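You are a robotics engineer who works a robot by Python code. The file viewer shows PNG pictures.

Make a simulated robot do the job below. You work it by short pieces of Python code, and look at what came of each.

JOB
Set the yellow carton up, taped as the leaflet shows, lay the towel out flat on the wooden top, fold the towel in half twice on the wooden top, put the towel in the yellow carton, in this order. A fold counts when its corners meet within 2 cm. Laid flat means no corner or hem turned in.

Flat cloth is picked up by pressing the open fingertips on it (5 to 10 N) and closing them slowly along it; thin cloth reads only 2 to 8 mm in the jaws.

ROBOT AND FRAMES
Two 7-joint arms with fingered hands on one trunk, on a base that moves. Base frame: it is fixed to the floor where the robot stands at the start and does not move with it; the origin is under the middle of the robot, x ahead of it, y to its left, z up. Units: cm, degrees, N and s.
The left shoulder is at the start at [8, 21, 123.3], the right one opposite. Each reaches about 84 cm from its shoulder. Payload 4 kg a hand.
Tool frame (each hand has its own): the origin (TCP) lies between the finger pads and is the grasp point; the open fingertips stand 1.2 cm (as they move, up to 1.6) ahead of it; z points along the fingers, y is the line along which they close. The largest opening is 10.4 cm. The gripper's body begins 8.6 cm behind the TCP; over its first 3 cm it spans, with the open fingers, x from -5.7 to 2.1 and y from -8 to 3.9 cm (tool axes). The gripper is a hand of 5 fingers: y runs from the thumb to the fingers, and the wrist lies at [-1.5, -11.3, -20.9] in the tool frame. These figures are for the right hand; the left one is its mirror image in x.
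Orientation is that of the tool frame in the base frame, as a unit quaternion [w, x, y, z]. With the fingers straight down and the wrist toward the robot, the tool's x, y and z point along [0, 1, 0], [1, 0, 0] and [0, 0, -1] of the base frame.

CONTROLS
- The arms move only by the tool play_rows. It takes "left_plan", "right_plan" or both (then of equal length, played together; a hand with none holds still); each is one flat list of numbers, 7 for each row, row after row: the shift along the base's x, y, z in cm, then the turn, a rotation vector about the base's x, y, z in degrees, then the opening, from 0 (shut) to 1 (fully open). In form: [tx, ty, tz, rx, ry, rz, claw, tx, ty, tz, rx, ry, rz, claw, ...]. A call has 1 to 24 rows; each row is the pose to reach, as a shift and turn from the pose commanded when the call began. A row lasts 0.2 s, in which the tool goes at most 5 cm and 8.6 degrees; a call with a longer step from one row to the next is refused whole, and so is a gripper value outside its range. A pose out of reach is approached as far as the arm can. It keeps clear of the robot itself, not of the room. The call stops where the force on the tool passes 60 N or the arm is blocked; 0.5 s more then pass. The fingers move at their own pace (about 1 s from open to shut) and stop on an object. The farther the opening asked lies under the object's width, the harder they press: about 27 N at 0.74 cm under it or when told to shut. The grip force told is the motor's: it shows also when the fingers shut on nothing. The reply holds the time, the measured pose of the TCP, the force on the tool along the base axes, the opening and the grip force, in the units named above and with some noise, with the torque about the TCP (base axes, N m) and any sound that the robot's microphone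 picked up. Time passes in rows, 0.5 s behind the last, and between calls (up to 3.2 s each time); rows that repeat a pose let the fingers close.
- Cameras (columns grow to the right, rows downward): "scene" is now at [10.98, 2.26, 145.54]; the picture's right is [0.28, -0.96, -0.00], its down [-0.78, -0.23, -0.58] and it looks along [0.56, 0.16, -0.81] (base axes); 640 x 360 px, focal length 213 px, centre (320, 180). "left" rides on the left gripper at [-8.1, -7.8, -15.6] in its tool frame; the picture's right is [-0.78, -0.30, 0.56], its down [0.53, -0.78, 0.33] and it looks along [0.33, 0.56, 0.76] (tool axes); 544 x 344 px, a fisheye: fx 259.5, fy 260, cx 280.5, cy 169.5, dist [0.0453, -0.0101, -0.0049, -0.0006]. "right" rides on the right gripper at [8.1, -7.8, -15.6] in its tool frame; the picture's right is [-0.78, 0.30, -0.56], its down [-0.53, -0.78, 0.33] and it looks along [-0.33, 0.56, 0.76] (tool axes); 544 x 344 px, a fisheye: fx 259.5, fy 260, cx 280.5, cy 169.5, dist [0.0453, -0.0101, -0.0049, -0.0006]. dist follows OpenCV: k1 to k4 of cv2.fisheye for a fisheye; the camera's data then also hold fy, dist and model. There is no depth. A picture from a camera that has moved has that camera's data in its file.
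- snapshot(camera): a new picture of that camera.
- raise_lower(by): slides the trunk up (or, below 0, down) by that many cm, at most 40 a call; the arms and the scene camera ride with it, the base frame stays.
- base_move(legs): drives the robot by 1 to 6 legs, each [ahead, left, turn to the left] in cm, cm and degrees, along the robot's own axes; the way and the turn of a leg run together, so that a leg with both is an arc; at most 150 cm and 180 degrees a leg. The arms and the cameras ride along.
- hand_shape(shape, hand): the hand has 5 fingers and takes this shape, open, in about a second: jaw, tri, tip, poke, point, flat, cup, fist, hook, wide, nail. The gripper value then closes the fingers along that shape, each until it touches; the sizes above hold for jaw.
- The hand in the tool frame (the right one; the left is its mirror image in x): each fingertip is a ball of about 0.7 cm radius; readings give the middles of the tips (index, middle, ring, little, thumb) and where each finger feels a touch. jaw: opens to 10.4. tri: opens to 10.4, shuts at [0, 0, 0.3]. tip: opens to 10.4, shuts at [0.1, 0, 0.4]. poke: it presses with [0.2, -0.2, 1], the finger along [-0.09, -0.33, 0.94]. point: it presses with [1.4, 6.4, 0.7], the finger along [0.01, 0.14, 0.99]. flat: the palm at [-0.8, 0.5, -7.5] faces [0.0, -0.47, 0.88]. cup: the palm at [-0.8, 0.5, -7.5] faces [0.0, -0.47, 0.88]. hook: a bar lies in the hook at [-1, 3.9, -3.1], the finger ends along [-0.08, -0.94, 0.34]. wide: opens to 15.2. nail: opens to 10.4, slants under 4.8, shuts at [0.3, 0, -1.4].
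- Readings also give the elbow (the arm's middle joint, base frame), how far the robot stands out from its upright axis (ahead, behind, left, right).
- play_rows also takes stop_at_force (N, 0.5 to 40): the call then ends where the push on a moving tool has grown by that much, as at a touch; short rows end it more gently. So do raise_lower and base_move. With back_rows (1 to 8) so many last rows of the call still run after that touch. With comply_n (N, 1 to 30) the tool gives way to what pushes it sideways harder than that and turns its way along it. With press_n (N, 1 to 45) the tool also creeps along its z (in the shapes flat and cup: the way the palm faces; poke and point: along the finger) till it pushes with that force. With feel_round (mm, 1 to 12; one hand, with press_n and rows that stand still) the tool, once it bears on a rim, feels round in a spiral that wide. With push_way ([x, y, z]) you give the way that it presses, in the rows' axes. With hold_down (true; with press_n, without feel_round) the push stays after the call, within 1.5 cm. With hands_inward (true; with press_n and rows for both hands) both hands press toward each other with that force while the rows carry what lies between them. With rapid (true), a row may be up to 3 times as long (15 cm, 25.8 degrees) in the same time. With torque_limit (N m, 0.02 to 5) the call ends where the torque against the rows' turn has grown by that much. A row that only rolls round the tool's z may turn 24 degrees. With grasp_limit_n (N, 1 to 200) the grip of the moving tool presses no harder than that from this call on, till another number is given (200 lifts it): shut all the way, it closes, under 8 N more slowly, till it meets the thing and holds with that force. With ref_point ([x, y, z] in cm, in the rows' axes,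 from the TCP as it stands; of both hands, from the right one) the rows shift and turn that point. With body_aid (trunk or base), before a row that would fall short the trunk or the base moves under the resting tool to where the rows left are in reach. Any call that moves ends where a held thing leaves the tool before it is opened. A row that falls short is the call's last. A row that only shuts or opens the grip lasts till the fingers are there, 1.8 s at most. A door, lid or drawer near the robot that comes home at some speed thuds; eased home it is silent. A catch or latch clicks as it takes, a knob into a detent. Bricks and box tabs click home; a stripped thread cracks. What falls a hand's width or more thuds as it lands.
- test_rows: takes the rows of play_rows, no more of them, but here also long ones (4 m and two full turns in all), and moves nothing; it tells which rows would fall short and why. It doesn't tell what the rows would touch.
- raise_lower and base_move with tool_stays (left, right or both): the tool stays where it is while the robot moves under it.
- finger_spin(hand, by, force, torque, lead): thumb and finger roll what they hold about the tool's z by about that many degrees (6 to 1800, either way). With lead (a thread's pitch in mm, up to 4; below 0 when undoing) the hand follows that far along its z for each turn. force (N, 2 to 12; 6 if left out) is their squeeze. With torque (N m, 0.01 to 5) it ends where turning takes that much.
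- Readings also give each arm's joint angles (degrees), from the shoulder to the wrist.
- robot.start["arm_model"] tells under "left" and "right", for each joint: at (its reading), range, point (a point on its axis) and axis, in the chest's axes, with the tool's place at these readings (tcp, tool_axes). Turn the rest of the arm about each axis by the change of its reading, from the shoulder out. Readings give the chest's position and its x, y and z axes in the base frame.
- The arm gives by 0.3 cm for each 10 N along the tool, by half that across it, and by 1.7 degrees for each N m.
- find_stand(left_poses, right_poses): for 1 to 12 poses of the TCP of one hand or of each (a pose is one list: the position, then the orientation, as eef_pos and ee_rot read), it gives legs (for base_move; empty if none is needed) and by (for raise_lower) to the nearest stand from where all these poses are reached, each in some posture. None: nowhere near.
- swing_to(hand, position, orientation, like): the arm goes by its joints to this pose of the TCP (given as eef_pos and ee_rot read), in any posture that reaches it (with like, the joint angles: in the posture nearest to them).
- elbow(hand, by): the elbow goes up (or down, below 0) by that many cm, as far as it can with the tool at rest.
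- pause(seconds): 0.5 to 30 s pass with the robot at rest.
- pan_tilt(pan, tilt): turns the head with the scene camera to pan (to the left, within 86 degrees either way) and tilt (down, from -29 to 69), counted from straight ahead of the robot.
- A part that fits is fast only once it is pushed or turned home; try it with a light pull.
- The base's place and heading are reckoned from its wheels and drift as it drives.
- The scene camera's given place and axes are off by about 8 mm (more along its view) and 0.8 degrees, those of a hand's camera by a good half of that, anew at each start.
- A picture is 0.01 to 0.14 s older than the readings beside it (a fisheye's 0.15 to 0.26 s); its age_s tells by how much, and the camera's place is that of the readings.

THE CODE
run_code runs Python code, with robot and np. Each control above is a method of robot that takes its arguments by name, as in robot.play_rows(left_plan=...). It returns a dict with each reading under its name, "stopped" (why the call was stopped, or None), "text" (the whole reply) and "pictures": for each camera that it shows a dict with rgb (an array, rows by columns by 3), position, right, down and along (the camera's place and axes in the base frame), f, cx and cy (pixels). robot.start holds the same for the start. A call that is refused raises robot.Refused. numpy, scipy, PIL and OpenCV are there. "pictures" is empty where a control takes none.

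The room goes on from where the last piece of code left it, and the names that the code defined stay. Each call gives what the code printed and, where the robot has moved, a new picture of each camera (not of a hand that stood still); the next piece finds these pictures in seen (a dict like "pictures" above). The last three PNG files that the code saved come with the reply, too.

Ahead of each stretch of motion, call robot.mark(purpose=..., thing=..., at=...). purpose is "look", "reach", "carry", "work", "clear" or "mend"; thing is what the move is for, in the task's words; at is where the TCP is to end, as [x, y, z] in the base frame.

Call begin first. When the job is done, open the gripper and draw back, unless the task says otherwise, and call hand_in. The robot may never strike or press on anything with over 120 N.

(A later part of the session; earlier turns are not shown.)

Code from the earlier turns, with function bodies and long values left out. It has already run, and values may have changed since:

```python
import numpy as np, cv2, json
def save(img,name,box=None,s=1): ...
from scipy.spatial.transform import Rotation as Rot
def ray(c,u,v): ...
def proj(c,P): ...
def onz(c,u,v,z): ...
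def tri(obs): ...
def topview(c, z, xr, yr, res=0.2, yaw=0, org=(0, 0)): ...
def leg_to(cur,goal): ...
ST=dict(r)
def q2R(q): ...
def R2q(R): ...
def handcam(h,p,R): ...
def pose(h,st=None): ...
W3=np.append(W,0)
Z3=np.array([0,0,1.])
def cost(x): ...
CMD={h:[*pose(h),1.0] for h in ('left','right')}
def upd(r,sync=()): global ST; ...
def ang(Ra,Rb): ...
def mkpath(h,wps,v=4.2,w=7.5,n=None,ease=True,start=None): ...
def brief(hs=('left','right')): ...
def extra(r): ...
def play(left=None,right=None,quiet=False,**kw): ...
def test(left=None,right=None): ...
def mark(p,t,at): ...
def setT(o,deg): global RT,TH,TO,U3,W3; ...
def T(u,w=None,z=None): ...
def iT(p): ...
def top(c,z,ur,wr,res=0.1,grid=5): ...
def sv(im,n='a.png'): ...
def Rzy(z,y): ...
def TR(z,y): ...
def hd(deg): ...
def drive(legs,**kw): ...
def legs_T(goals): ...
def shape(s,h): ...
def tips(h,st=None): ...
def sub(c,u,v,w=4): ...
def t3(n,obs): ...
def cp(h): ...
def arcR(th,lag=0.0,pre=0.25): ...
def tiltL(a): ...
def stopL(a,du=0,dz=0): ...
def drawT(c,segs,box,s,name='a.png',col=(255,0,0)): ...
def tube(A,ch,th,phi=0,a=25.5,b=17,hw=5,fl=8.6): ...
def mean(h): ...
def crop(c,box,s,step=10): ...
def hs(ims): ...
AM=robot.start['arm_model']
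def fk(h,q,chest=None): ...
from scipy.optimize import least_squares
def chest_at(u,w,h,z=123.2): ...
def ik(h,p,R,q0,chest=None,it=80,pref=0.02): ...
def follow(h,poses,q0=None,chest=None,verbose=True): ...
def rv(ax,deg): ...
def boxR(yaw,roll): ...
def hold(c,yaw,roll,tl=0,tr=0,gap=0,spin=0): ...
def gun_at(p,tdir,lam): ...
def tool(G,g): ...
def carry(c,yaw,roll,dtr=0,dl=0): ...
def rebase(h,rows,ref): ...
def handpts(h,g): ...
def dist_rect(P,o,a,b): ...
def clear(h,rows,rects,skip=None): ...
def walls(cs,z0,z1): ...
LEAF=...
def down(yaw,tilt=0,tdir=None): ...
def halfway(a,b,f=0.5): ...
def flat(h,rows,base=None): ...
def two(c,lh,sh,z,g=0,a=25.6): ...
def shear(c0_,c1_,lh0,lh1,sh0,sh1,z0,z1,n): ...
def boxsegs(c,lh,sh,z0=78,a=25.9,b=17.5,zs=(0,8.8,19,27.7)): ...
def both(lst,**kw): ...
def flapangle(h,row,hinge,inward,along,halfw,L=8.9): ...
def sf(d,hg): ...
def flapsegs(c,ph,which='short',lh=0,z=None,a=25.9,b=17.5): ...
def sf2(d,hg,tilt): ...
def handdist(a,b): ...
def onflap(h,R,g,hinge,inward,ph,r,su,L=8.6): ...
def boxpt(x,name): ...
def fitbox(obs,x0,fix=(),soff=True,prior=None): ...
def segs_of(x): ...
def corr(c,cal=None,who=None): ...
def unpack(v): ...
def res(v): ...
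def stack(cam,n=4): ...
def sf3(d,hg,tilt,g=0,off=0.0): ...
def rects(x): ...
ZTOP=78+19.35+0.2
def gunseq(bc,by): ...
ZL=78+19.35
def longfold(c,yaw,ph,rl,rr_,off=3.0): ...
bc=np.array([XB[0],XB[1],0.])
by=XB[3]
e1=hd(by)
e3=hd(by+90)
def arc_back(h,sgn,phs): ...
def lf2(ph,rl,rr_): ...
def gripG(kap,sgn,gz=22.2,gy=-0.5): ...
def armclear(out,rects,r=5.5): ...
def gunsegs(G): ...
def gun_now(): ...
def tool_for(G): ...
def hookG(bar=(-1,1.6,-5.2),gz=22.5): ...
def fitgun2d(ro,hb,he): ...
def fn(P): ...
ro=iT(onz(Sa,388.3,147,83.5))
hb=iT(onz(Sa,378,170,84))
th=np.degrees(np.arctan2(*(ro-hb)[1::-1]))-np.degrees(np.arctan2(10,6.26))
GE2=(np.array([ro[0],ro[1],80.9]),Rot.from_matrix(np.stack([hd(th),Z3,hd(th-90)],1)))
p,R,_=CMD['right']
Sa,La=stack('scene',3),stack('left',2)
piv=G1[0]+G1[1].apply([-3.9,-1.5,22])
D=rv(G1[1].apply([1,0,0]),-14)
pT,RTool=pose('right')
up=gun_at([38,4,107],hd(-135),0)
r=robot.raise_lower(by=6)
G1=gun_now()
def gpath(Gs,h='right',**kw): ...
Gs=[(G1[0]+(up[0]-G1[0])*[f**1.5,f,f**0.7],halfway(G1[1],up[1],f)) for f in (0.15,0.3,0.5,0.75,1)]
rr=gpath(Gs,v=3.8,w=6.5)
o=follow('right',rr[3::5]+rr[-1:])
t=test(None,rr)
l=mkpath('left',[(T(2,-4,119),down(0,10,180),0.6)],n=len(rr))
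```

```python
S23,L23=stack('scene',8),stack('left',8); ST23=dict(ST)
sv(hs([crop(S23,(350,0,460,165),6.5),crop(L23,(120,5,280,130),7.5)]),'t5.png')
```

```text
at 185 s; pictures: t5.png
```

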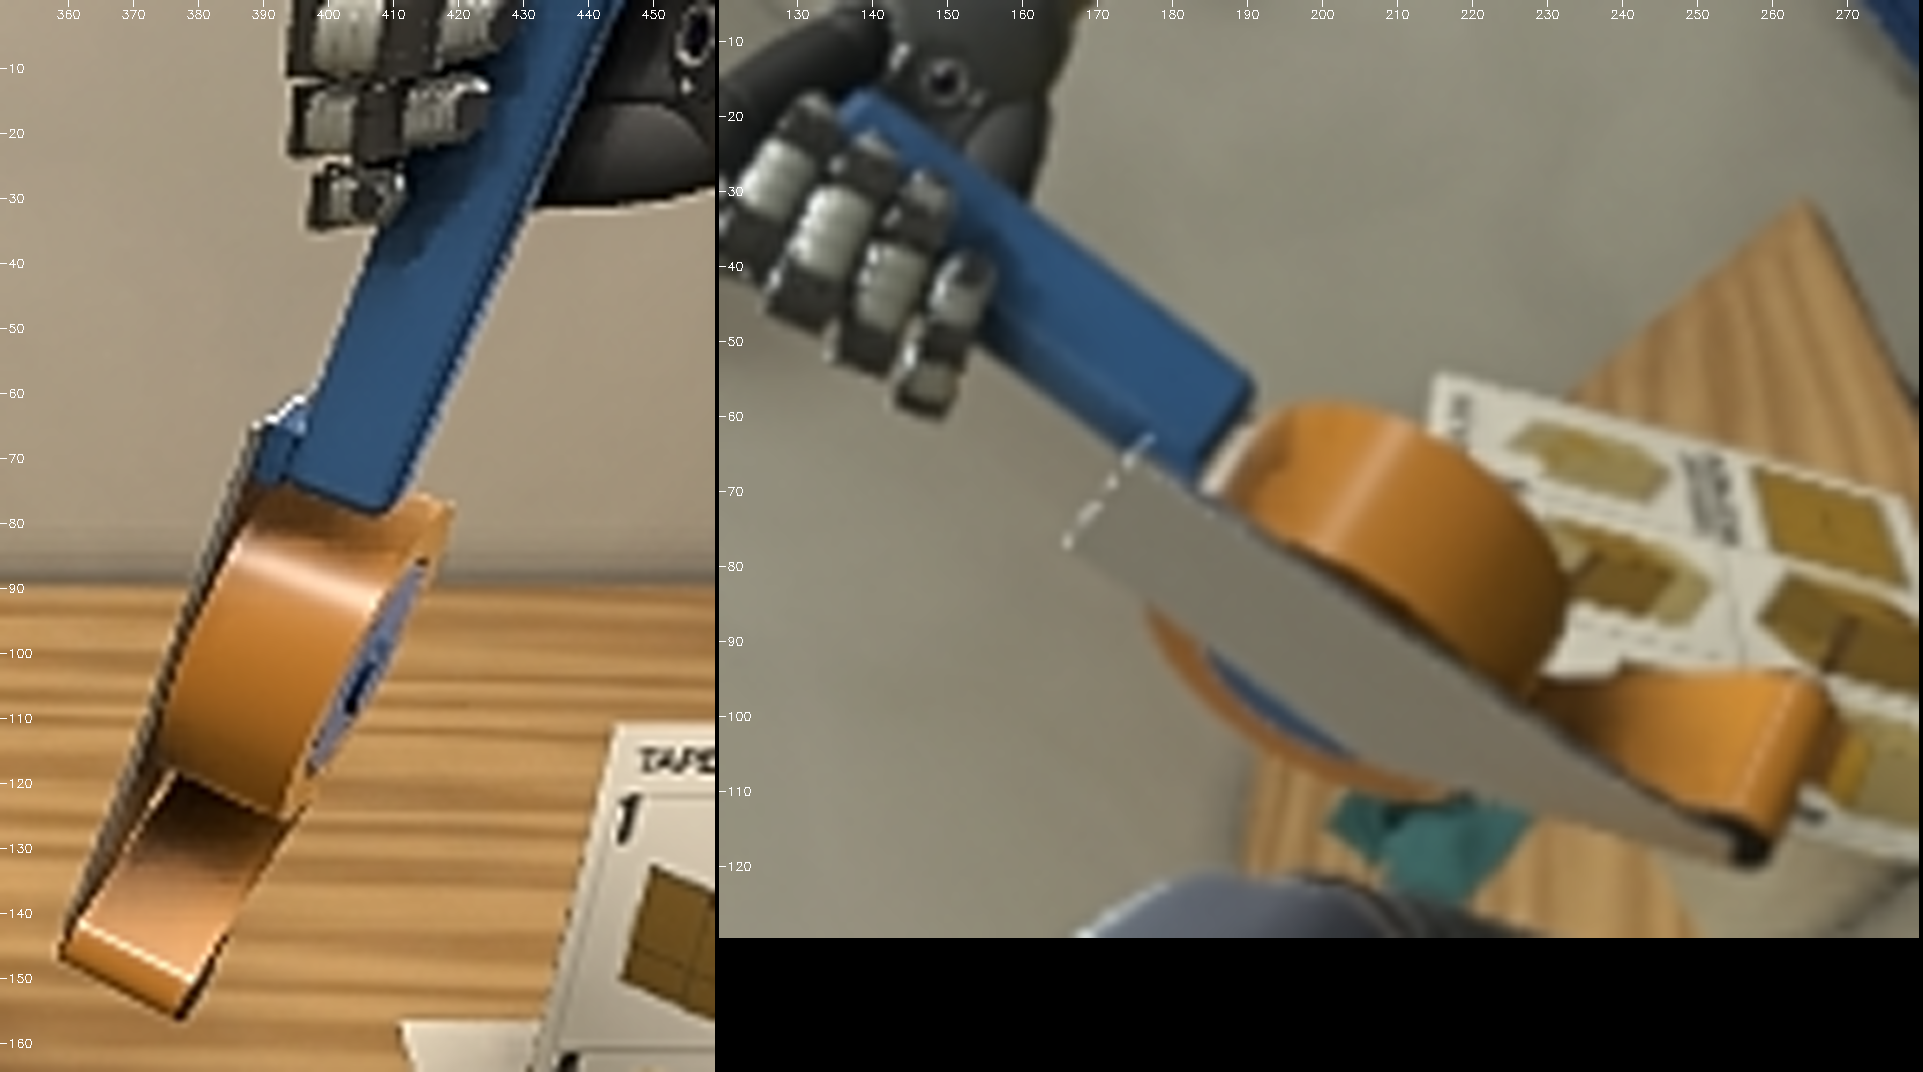

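```python
def fitgun(ob,G0):
    def mk(v): return G0[0]+v[:3],Rot.from_rotvec(np.radians(v[3:]))*G0[1]
    def res(v):
        G=mk(v); return np.concatenate([(proj(c,T(G[0]+G[1].apply(p)))-uv)*w for c,p,uv,w in ob]+[v*0.01])
    s=least_squares(res,np.zeros(6),loss='soft_l1'); print('delta',s.x,'res',s.fun[:-6].reshape(-1,2).round(1).tolist()); return mk(s.x)
ob=[(S23,(-6.26,2.9,10),(404.5,104),1),(S23,(-7.7,-2.8,17.4),(396,60.5),1),(L23,(-7.7,-2.8,17.4),(165.7,77),1),(S23,(-2.7,-2.8,17.4),(388.5,65.5),.5),(L23,(-2.7,-2.8,17.4),(177.5,62.5),.5),
(S23,(-3.2,1.5,16.2),(408,78),.7),(L23,(-3.2,1.5,16.2),(190.5,56),.7),(L23,(0,-2.6,0),(256.5,116.5),1),(L23,(0,2.6,0),(265,98.5),.6),(S23,(0,-2.6,0),(361.5,142.5),.8),(S23,(0,2.6,0),(379.5,151.5),.8),(L23,(-3.2,1.5,28.9),(139,17),.6)]
G=fitgun(ob,gun_now()); print(G[0],G[1].as_matrix())
pT,RTool=pose('right'); GREL=(RTool.inv().apply(T(G[0])-pT),RTool.inv()*RT*G[1]); print(GREL[0],GREL[1].as_matrix())
sv(hs([drawT(S23,gunsegs(G),(350,0,460,165),5,None),drawT(L23,gunsegs(G),(120,5,280,130),6,None)]),'t5.png')
```

```text
delta [-2.13 -2.77  0.79 -3.92  8.12 14.22] res [[0.6, -0.3], [-0.2, -2.6], [1.4, 0.8], [-0.1, 0.0], [-0.4, 1.6], [-0.1, 0.4], [0.9, 0.2], [-0.6, -0.6], [-0.5, -0.9], [-1.3, 0.3], [-0.0, 0.2], [0.8, -0.5]]
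[ 35.95   1.16 107.97] [[-0.5   0.86  0.13]
 [-0.85 -0.51  0.08]
 [ 0.14 -0.07  0.99]]
[-27.49   2.09   2.03] [[ 0.04 -0.29  0.96]
 [-0.69 -0.7  -0.18]
 [ 0.72 -0.65 -0.23]]
at 185 s; pictures: t5.png
```

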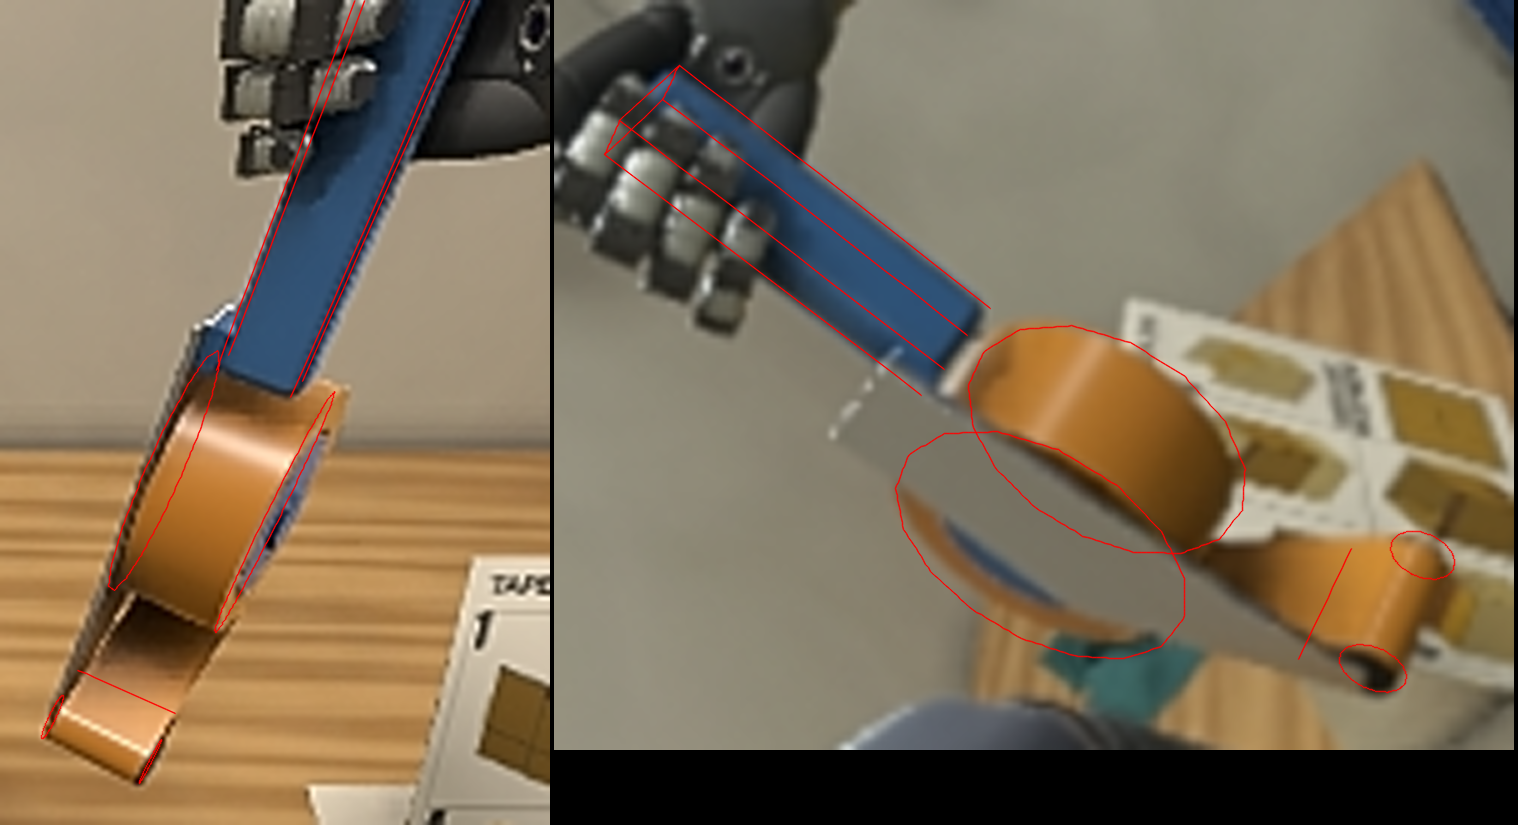

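```python
import time
brief()
```

```text
left p [ 49.83  -3.44 118.92] err [ 0.05  0.04 -0.08] rerr 0.3 F [1.4, 0.3, 0.3] w 6.38 gf 0.1 q [58.9, 83.5, -51.2, 87.2, 123.0, -101.7, -47.8]
right p [ 83.16  -0.08 135.29] err [-0.05 -0.07  0.16] rerr 0.2 F [-0.1, -0.6, -4.1] w 0.78 gf 26.5 q [52.9, 86.9, -53.9, 82.0, 131.8, -63.9, 56.7]
at 185 s; pictures: none, as the robot has not moved
```

```python
cs=stack('scene',6); cl=stack('left',4); cr=stack('right',4)
sv(cv2.resize(cs['rgb'],None,fx=2.5,fy=2.5,interpolation=cv2.INTER_CUBIC),'a.png')
sv(cv2.resize(cl['rgb'],None,fx=2.5,fy=2.5,interpolation=cv2.INTER_CUBIC),'b.png')
sv(cv2.resize(cr['rgb'],None,fx=2.5,fy=2.5,interpolation=cv2.INTER_CUBIC),'c.png')
print(GREL[0],GREL[1].as_matrix().round(2))
print({k:v for k,v in ST.items() if k not in('text',)})
```

```text
[-27.49   2.09   2.03] [[ 0.04 -0.29  0.96]
 [-0.69 -0.7  -0.18]
 [ 0.72 -0.65 -0.23]]
{'stopped': None, 't': 185.3, 'left_eef_pos': [49.83, -3.44, 118.92], 'left_ee_rot': [0.067, 0.762, 0.642, 0.054], 'left_contact_force': [1.4, 0.3, 0.3], 'left_wrist_torque': [0.0, -0.02, 0.04], 'left_gripper_width': 6.38, 'left_grip_force': 0.1, 'left_shape': 'jaw', 'left_fingertips': [[-0.6, 3.84, 0.33], [1.06, 3.75, 0.41], [2.69, 3.75, 0.15], [4.2, 3.8, -1.16], [0.0, -4.03, 0.29]], 'left_joint angles': [58.9, 83.5, -51.2, 87.2, 123.0, -101.7, -47.8], 'left_elbow': [21.36, -18.27, 119.06], 'right_eef_pos': [83.16, -0.08, 135.29], 'right_ee_rot': [-0.664, 0.036, 0.737, -0.122], 'right_contact_force': [-0.1, -0.6, -4.1], 'right_wrist_torque': [0.01, 0.29, 0.02], 'right_gripper_width': 0.78, 'right_grip_force': 26.5, 'right_shape': 'hook', 'right_fingertips': [[0.63, -0.71, -5.8], [-1.06, -0.59, -5.38], [-2.68, -0.38, -5.13], [-4.4, 0.76, -4.04], [3.9, 5.29, -4.27]], 'right_joint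 angles': [52.9, 86.9, -53.9, 82.0, 131.8, -63.9, 56.7], 'right_elbow': [113.55, -32.12, 121.12], 'trunk travel left (down, up)': [-61.3, 22.7], 'robot x, y, heading': [63.96, -48.59, 80.1], 'stands out': [59.1, 27.0, 54.2, 53.0], 'chest position': [64.06, -48.0, 123.62], 'chest axes': [[0.174, 0.9847, -0.0031], [-0.9847, 0.174, 0.0], [0.0006, 0.0031, 1.0]], 'head pan, tilt': [-0.1, 55.9], 'pictures': {}, "right joints allow a turn about the tool's z of": [20.0, -130.0], "left joints allow a turn about the tool's z of": [40.0, -80.0], 'left_touch': [None, None, None, None, [-0.37, -1.57, 1.2]], 'stopped in row 8 (left hand)': "the force on the tool changed by as much as was asked; the commanded pose now lies on the row's line, as far along as the tool got", 'right_touch': [[0.71, -0.41, -6.12], [-1.12, -0.22, -5.65], [-2.73, -0.1, -5.47], [-4.55, 1.14, -4.31], None], 'stopped in row 8 (right hand)': "the force on the tool changed by as much as was asked; the commanded pose now lies on the row's line, as far along as the tool got", 'left_mean force': [-0.4, 0.01, 0.2], 'right_mean force': [0.12, 0.19, -3.82], 'stopped in row 4 (left hand)': "the force on the tool changed by as much as was asked; the commanded pose now lies on the row's line, as far along as the tool got", 'stopped in row 5 (right hand)': "the force on the tool changed by as much as was asked; the commanded pose now lies on the row's line, as far along as the tool got"}
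at 185 s; pictures: a.png, b.png, c.png
```

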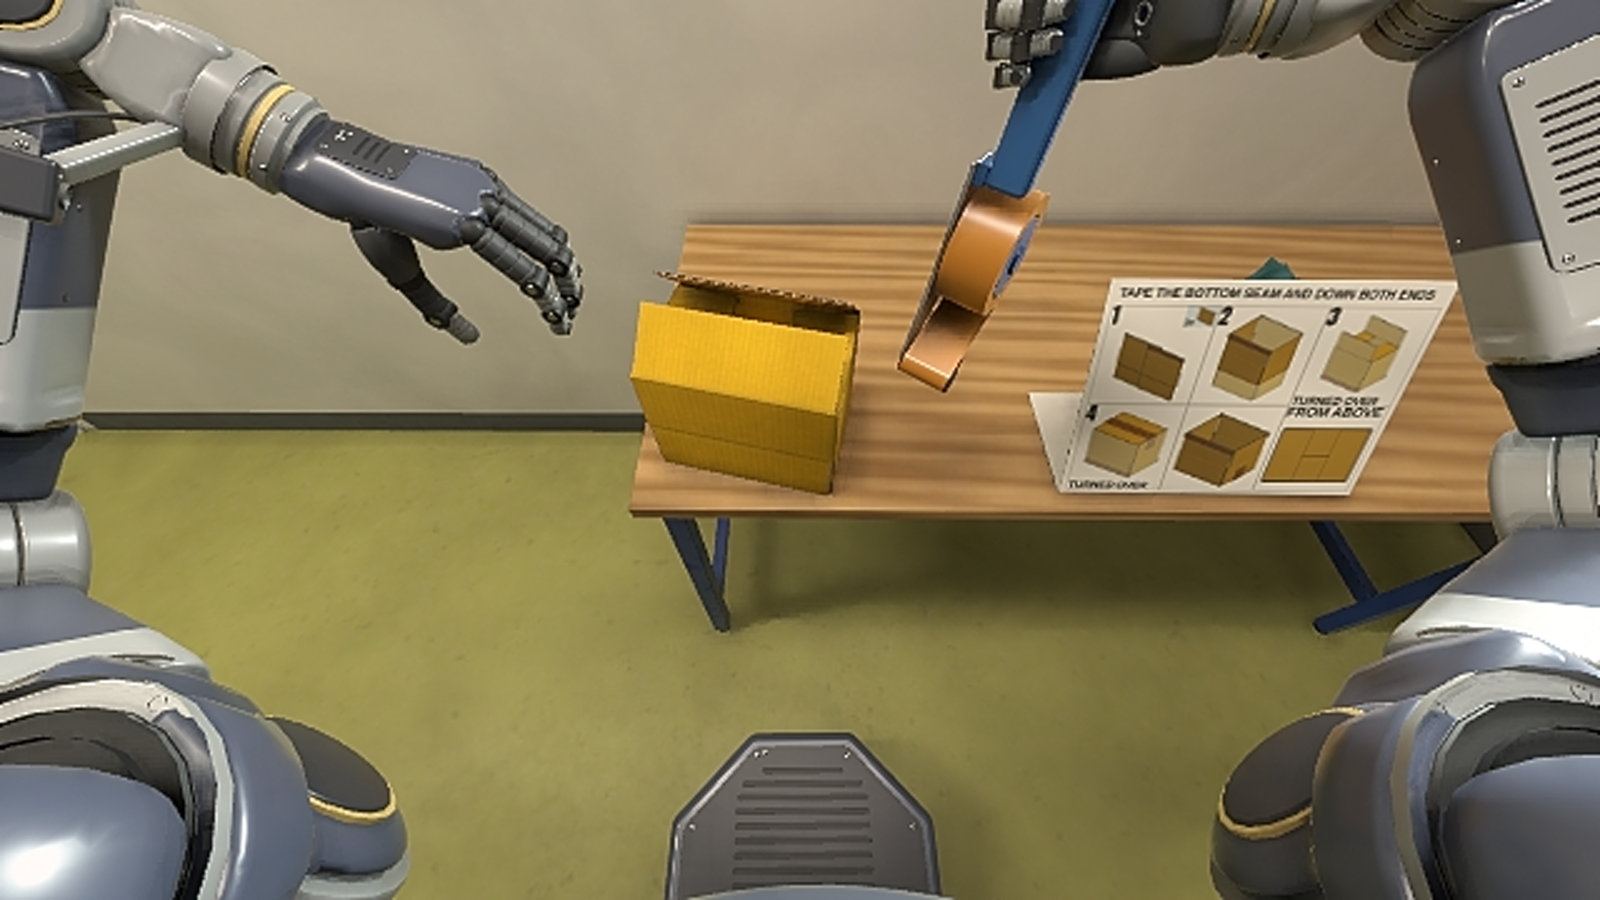

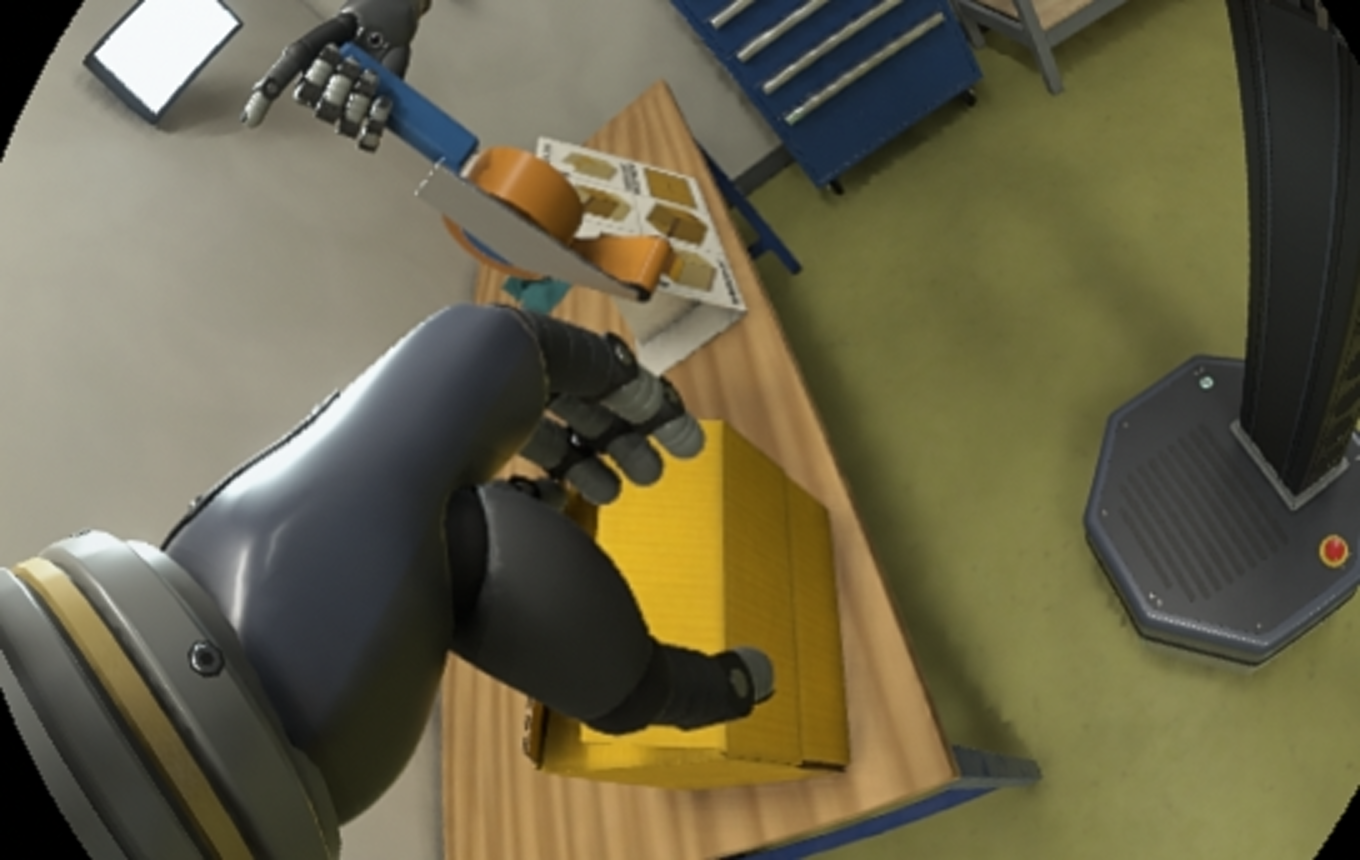

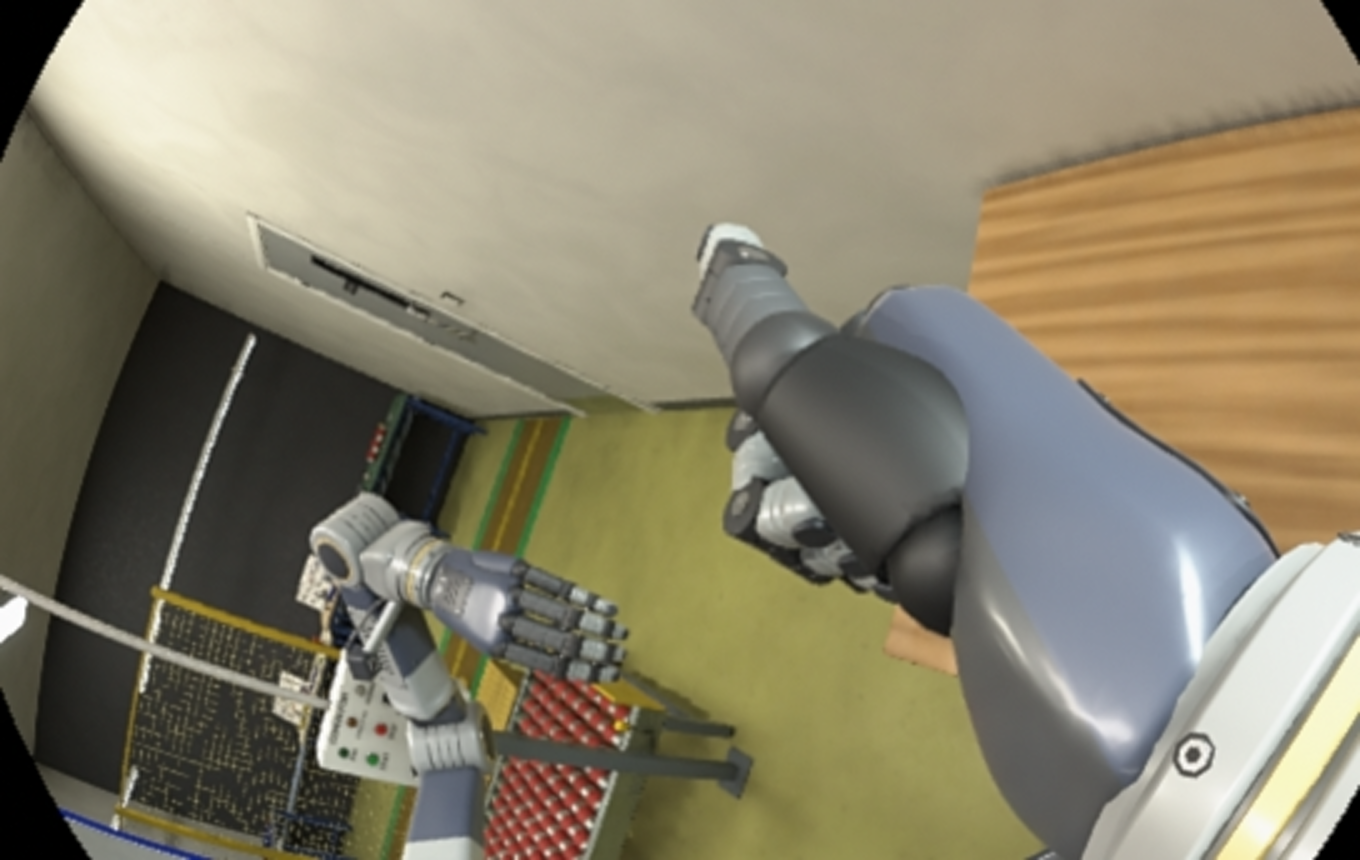

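```python
G=gun_now(); print(G[0],G[1].as_matrix().T.round(2))
drawT(cs,gunsegs(G),(330,0,480,170),8,'a.png')
drawT(cl,gunsegs(G),(90,0,300,140),8,'b.png')
im1=crop(cs,(345,50,435,170),10); im2=crop(cl,(155,40,285,135),10)
sv(hs([im1,cv2.resize(im2,None,fx=0.8,fy=0.8)]) if True else im1,'c.png')
```

```text
[ 35.95   1.16 107.97] [[-0.5  -0.85  0.14]
 [ 0.86 -0.51 -0.07]
 [ 0.13  0.08  0.99]]
at 185 s; pictures: a.png, b.png, c.png
```

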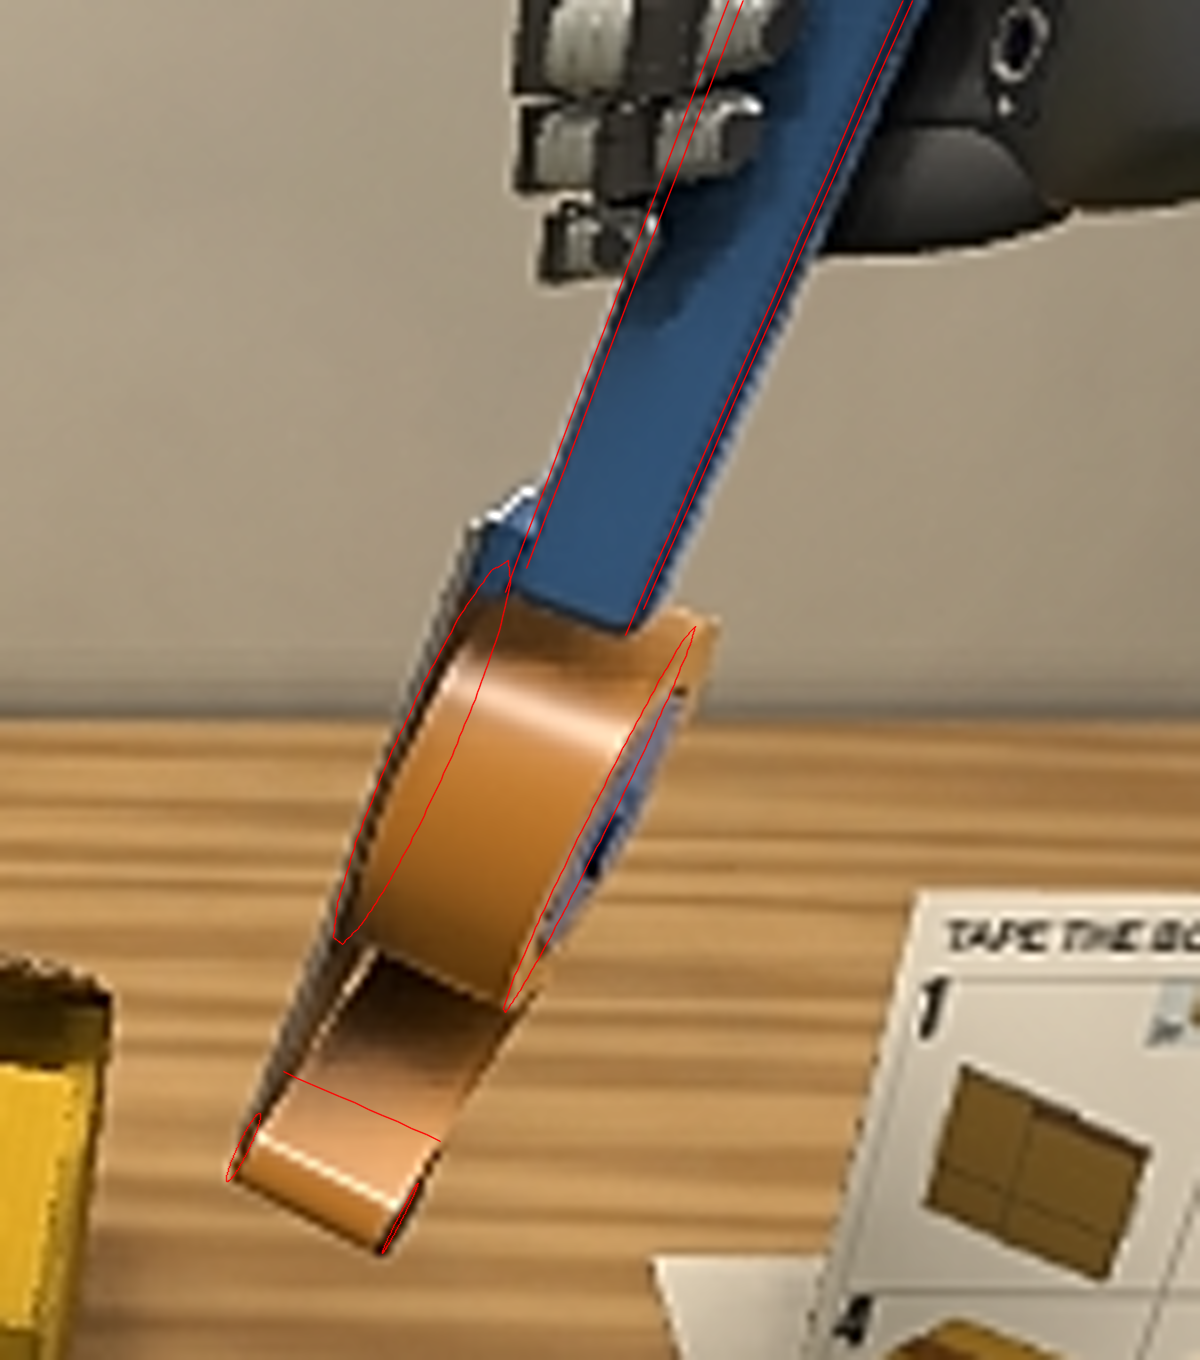

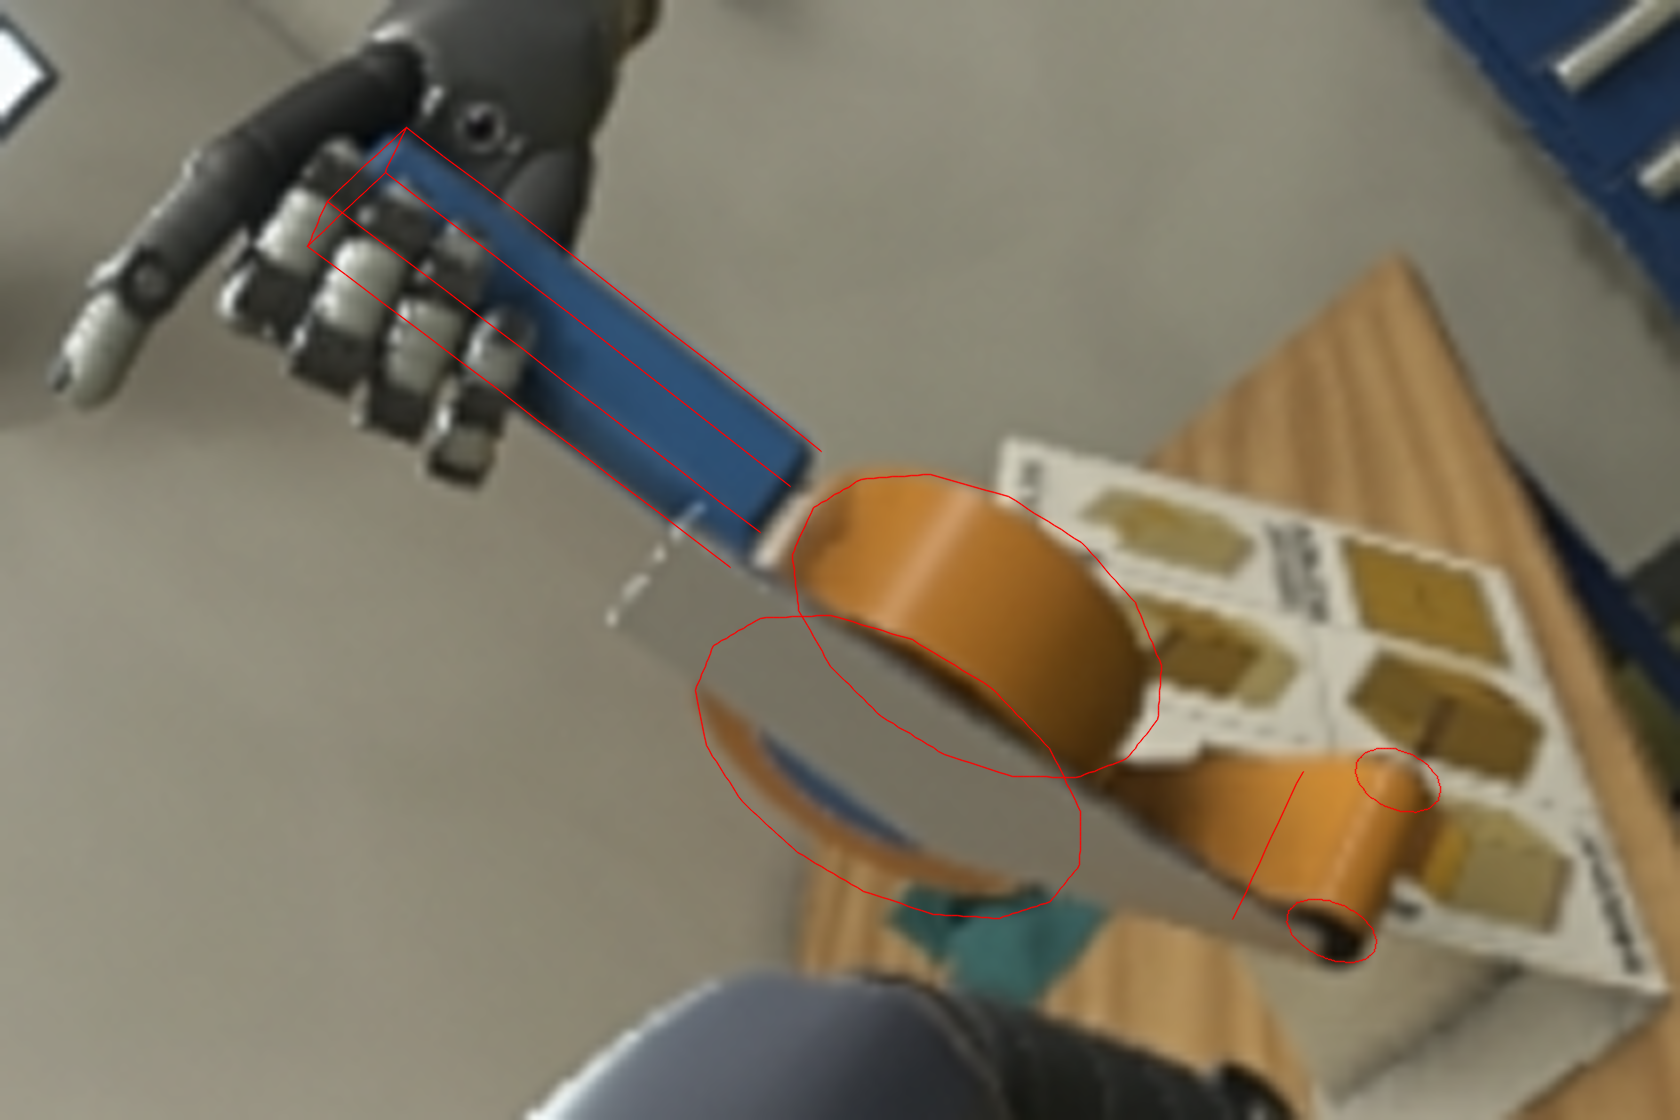

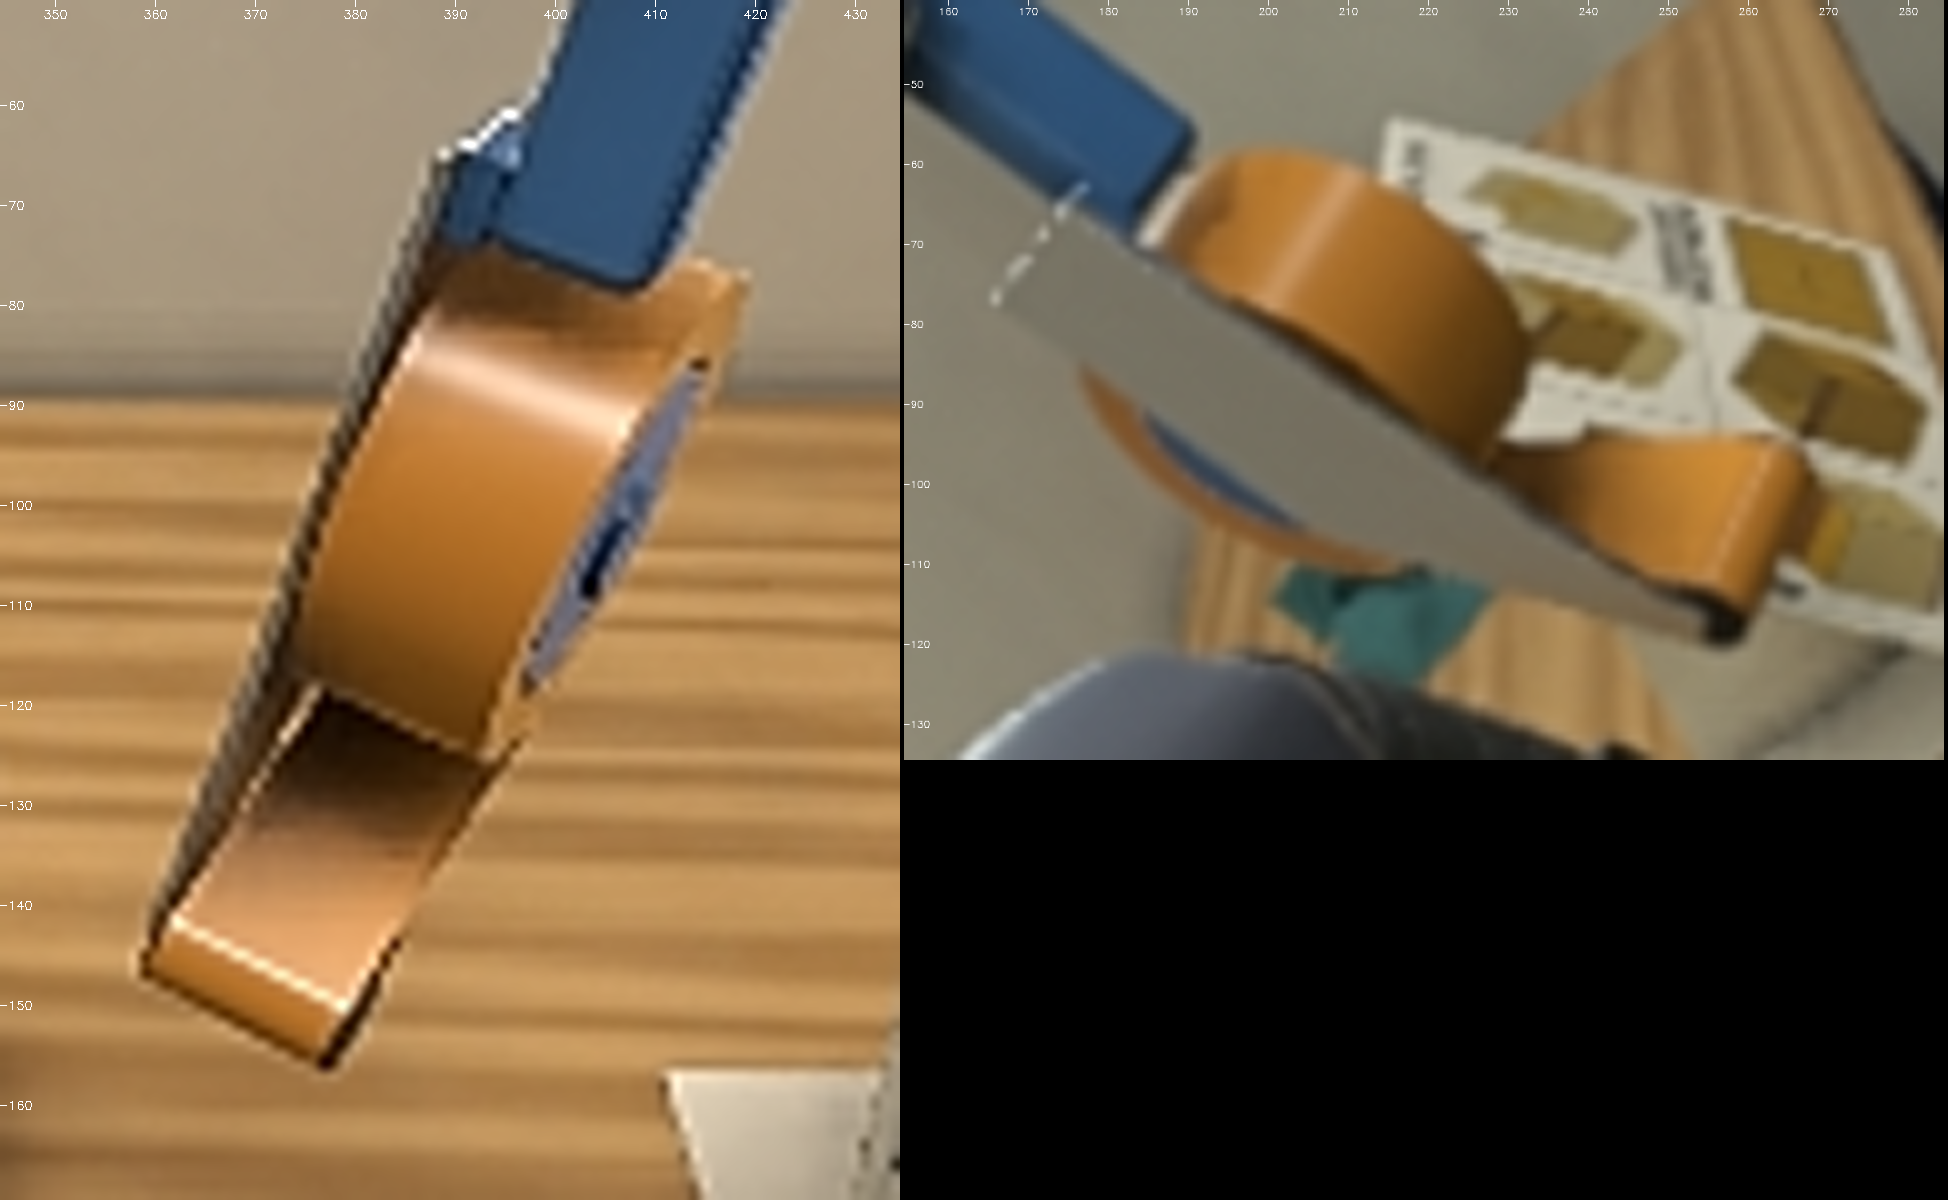

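```python
for h in('left','right'): print(h,AM[h]['range'],AM[h]['at'])
print(np.array(AM['right']['point']).round(1)); print(np.array(AM['right']['axis']).round(2)); print(AM['right']['tcp'],AM['right']['tool_axes'])
print(LEAF,ZL,ZTOP,e1,e3,bc,by)
G=gun_now()
ims=[]
for tw in(0,4,7):
    Gt=(G[0],G[1]*rv([0,0,1],tw))
    # keep the handle fixed
    Gt=(G[0]+G[1].apply([-3,0,10])-Gt[1].apply([-3,0,10]),Gt[1])
    ims.append(drawT(cs,gunsegs(Gt),(350,50,430,165),8,None))
sv(hs(ims),'a.png')
ims=[]
for tw in(0,-4,-7):
    Gt=(G[0],G[1]*rv([0,0,1],tw))
    Gt=(G[0]+G[1].apply([-3,0,10])-Gt[1].apply([-3,0,10]),Gt[1])
    ims.append(drawT(cs,gunsegs(Gt),(350,50,430,165),8,None))
sv(hs(ims),'b.png')
```

```text
left [[-107.0, 107.0], [-66.0, 124.0], [-147.0, 147.0], [2.0, 147.0], [-164.0, 164.0], [-115.0, 115.0], [-172.0, 172.0]] [29.27, 50.98, -22.36, 107.82, 25.01, -115.22, 10.25]
right [[-107.0, 107.0], [-66.0, 124.0], [-147.0, 147.0], [2.0, 147.0], [-164.0, 164.0], [-115.0, 115.0], [-172.0, 172.0]] [3.36, 41.88, -5.35, 110.86, 2.76, -115.45, 3.85]
[[  7.6 -21.    7. ]
 [  7.7 -21.    0. ]
 [ 13.7 -21.4  -6.7]
 [ 26.2 -22.3 -23.6]
 [ 28.8 -21.7 -14.2]
 [ 38.2 -20.5   4. ]
 [ 42.4 -20.5  -1.6]]
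[[ 0.    0.   -1.  ]
 [-0.06 -1.   -0.  ]
 [ 0.67 -0.04 -0.74]
 [ 0.01 -1.    0.06]
 [ 0.46  0.06  0.89]
 [ 0.05 -1.    0.04]
 [ 0.61  0.   -0.8 ]]
[49.6, -18.96, -16.93] [[-0.0001, 1.0, 0.0008], [1.0, 0.0001, 0.0044], [0.0044, 0.0008, -1.0]]
[(array([61.3,  3.3, 78. ]), array([42,  0,  0]), array([ 0. , 14. , 27.5])), (array([61.3, 22. , 78. ]), array([42,  0,  0]), array([ 0, -6, 24]))] 97.35 97.55 [ 0.97 -0.24  0.  ] [0.24 0.97 0.  ] [17.29 16.21  0.  ] -13.86824836595464
at 185 s; pictures: a.png, b.png
```

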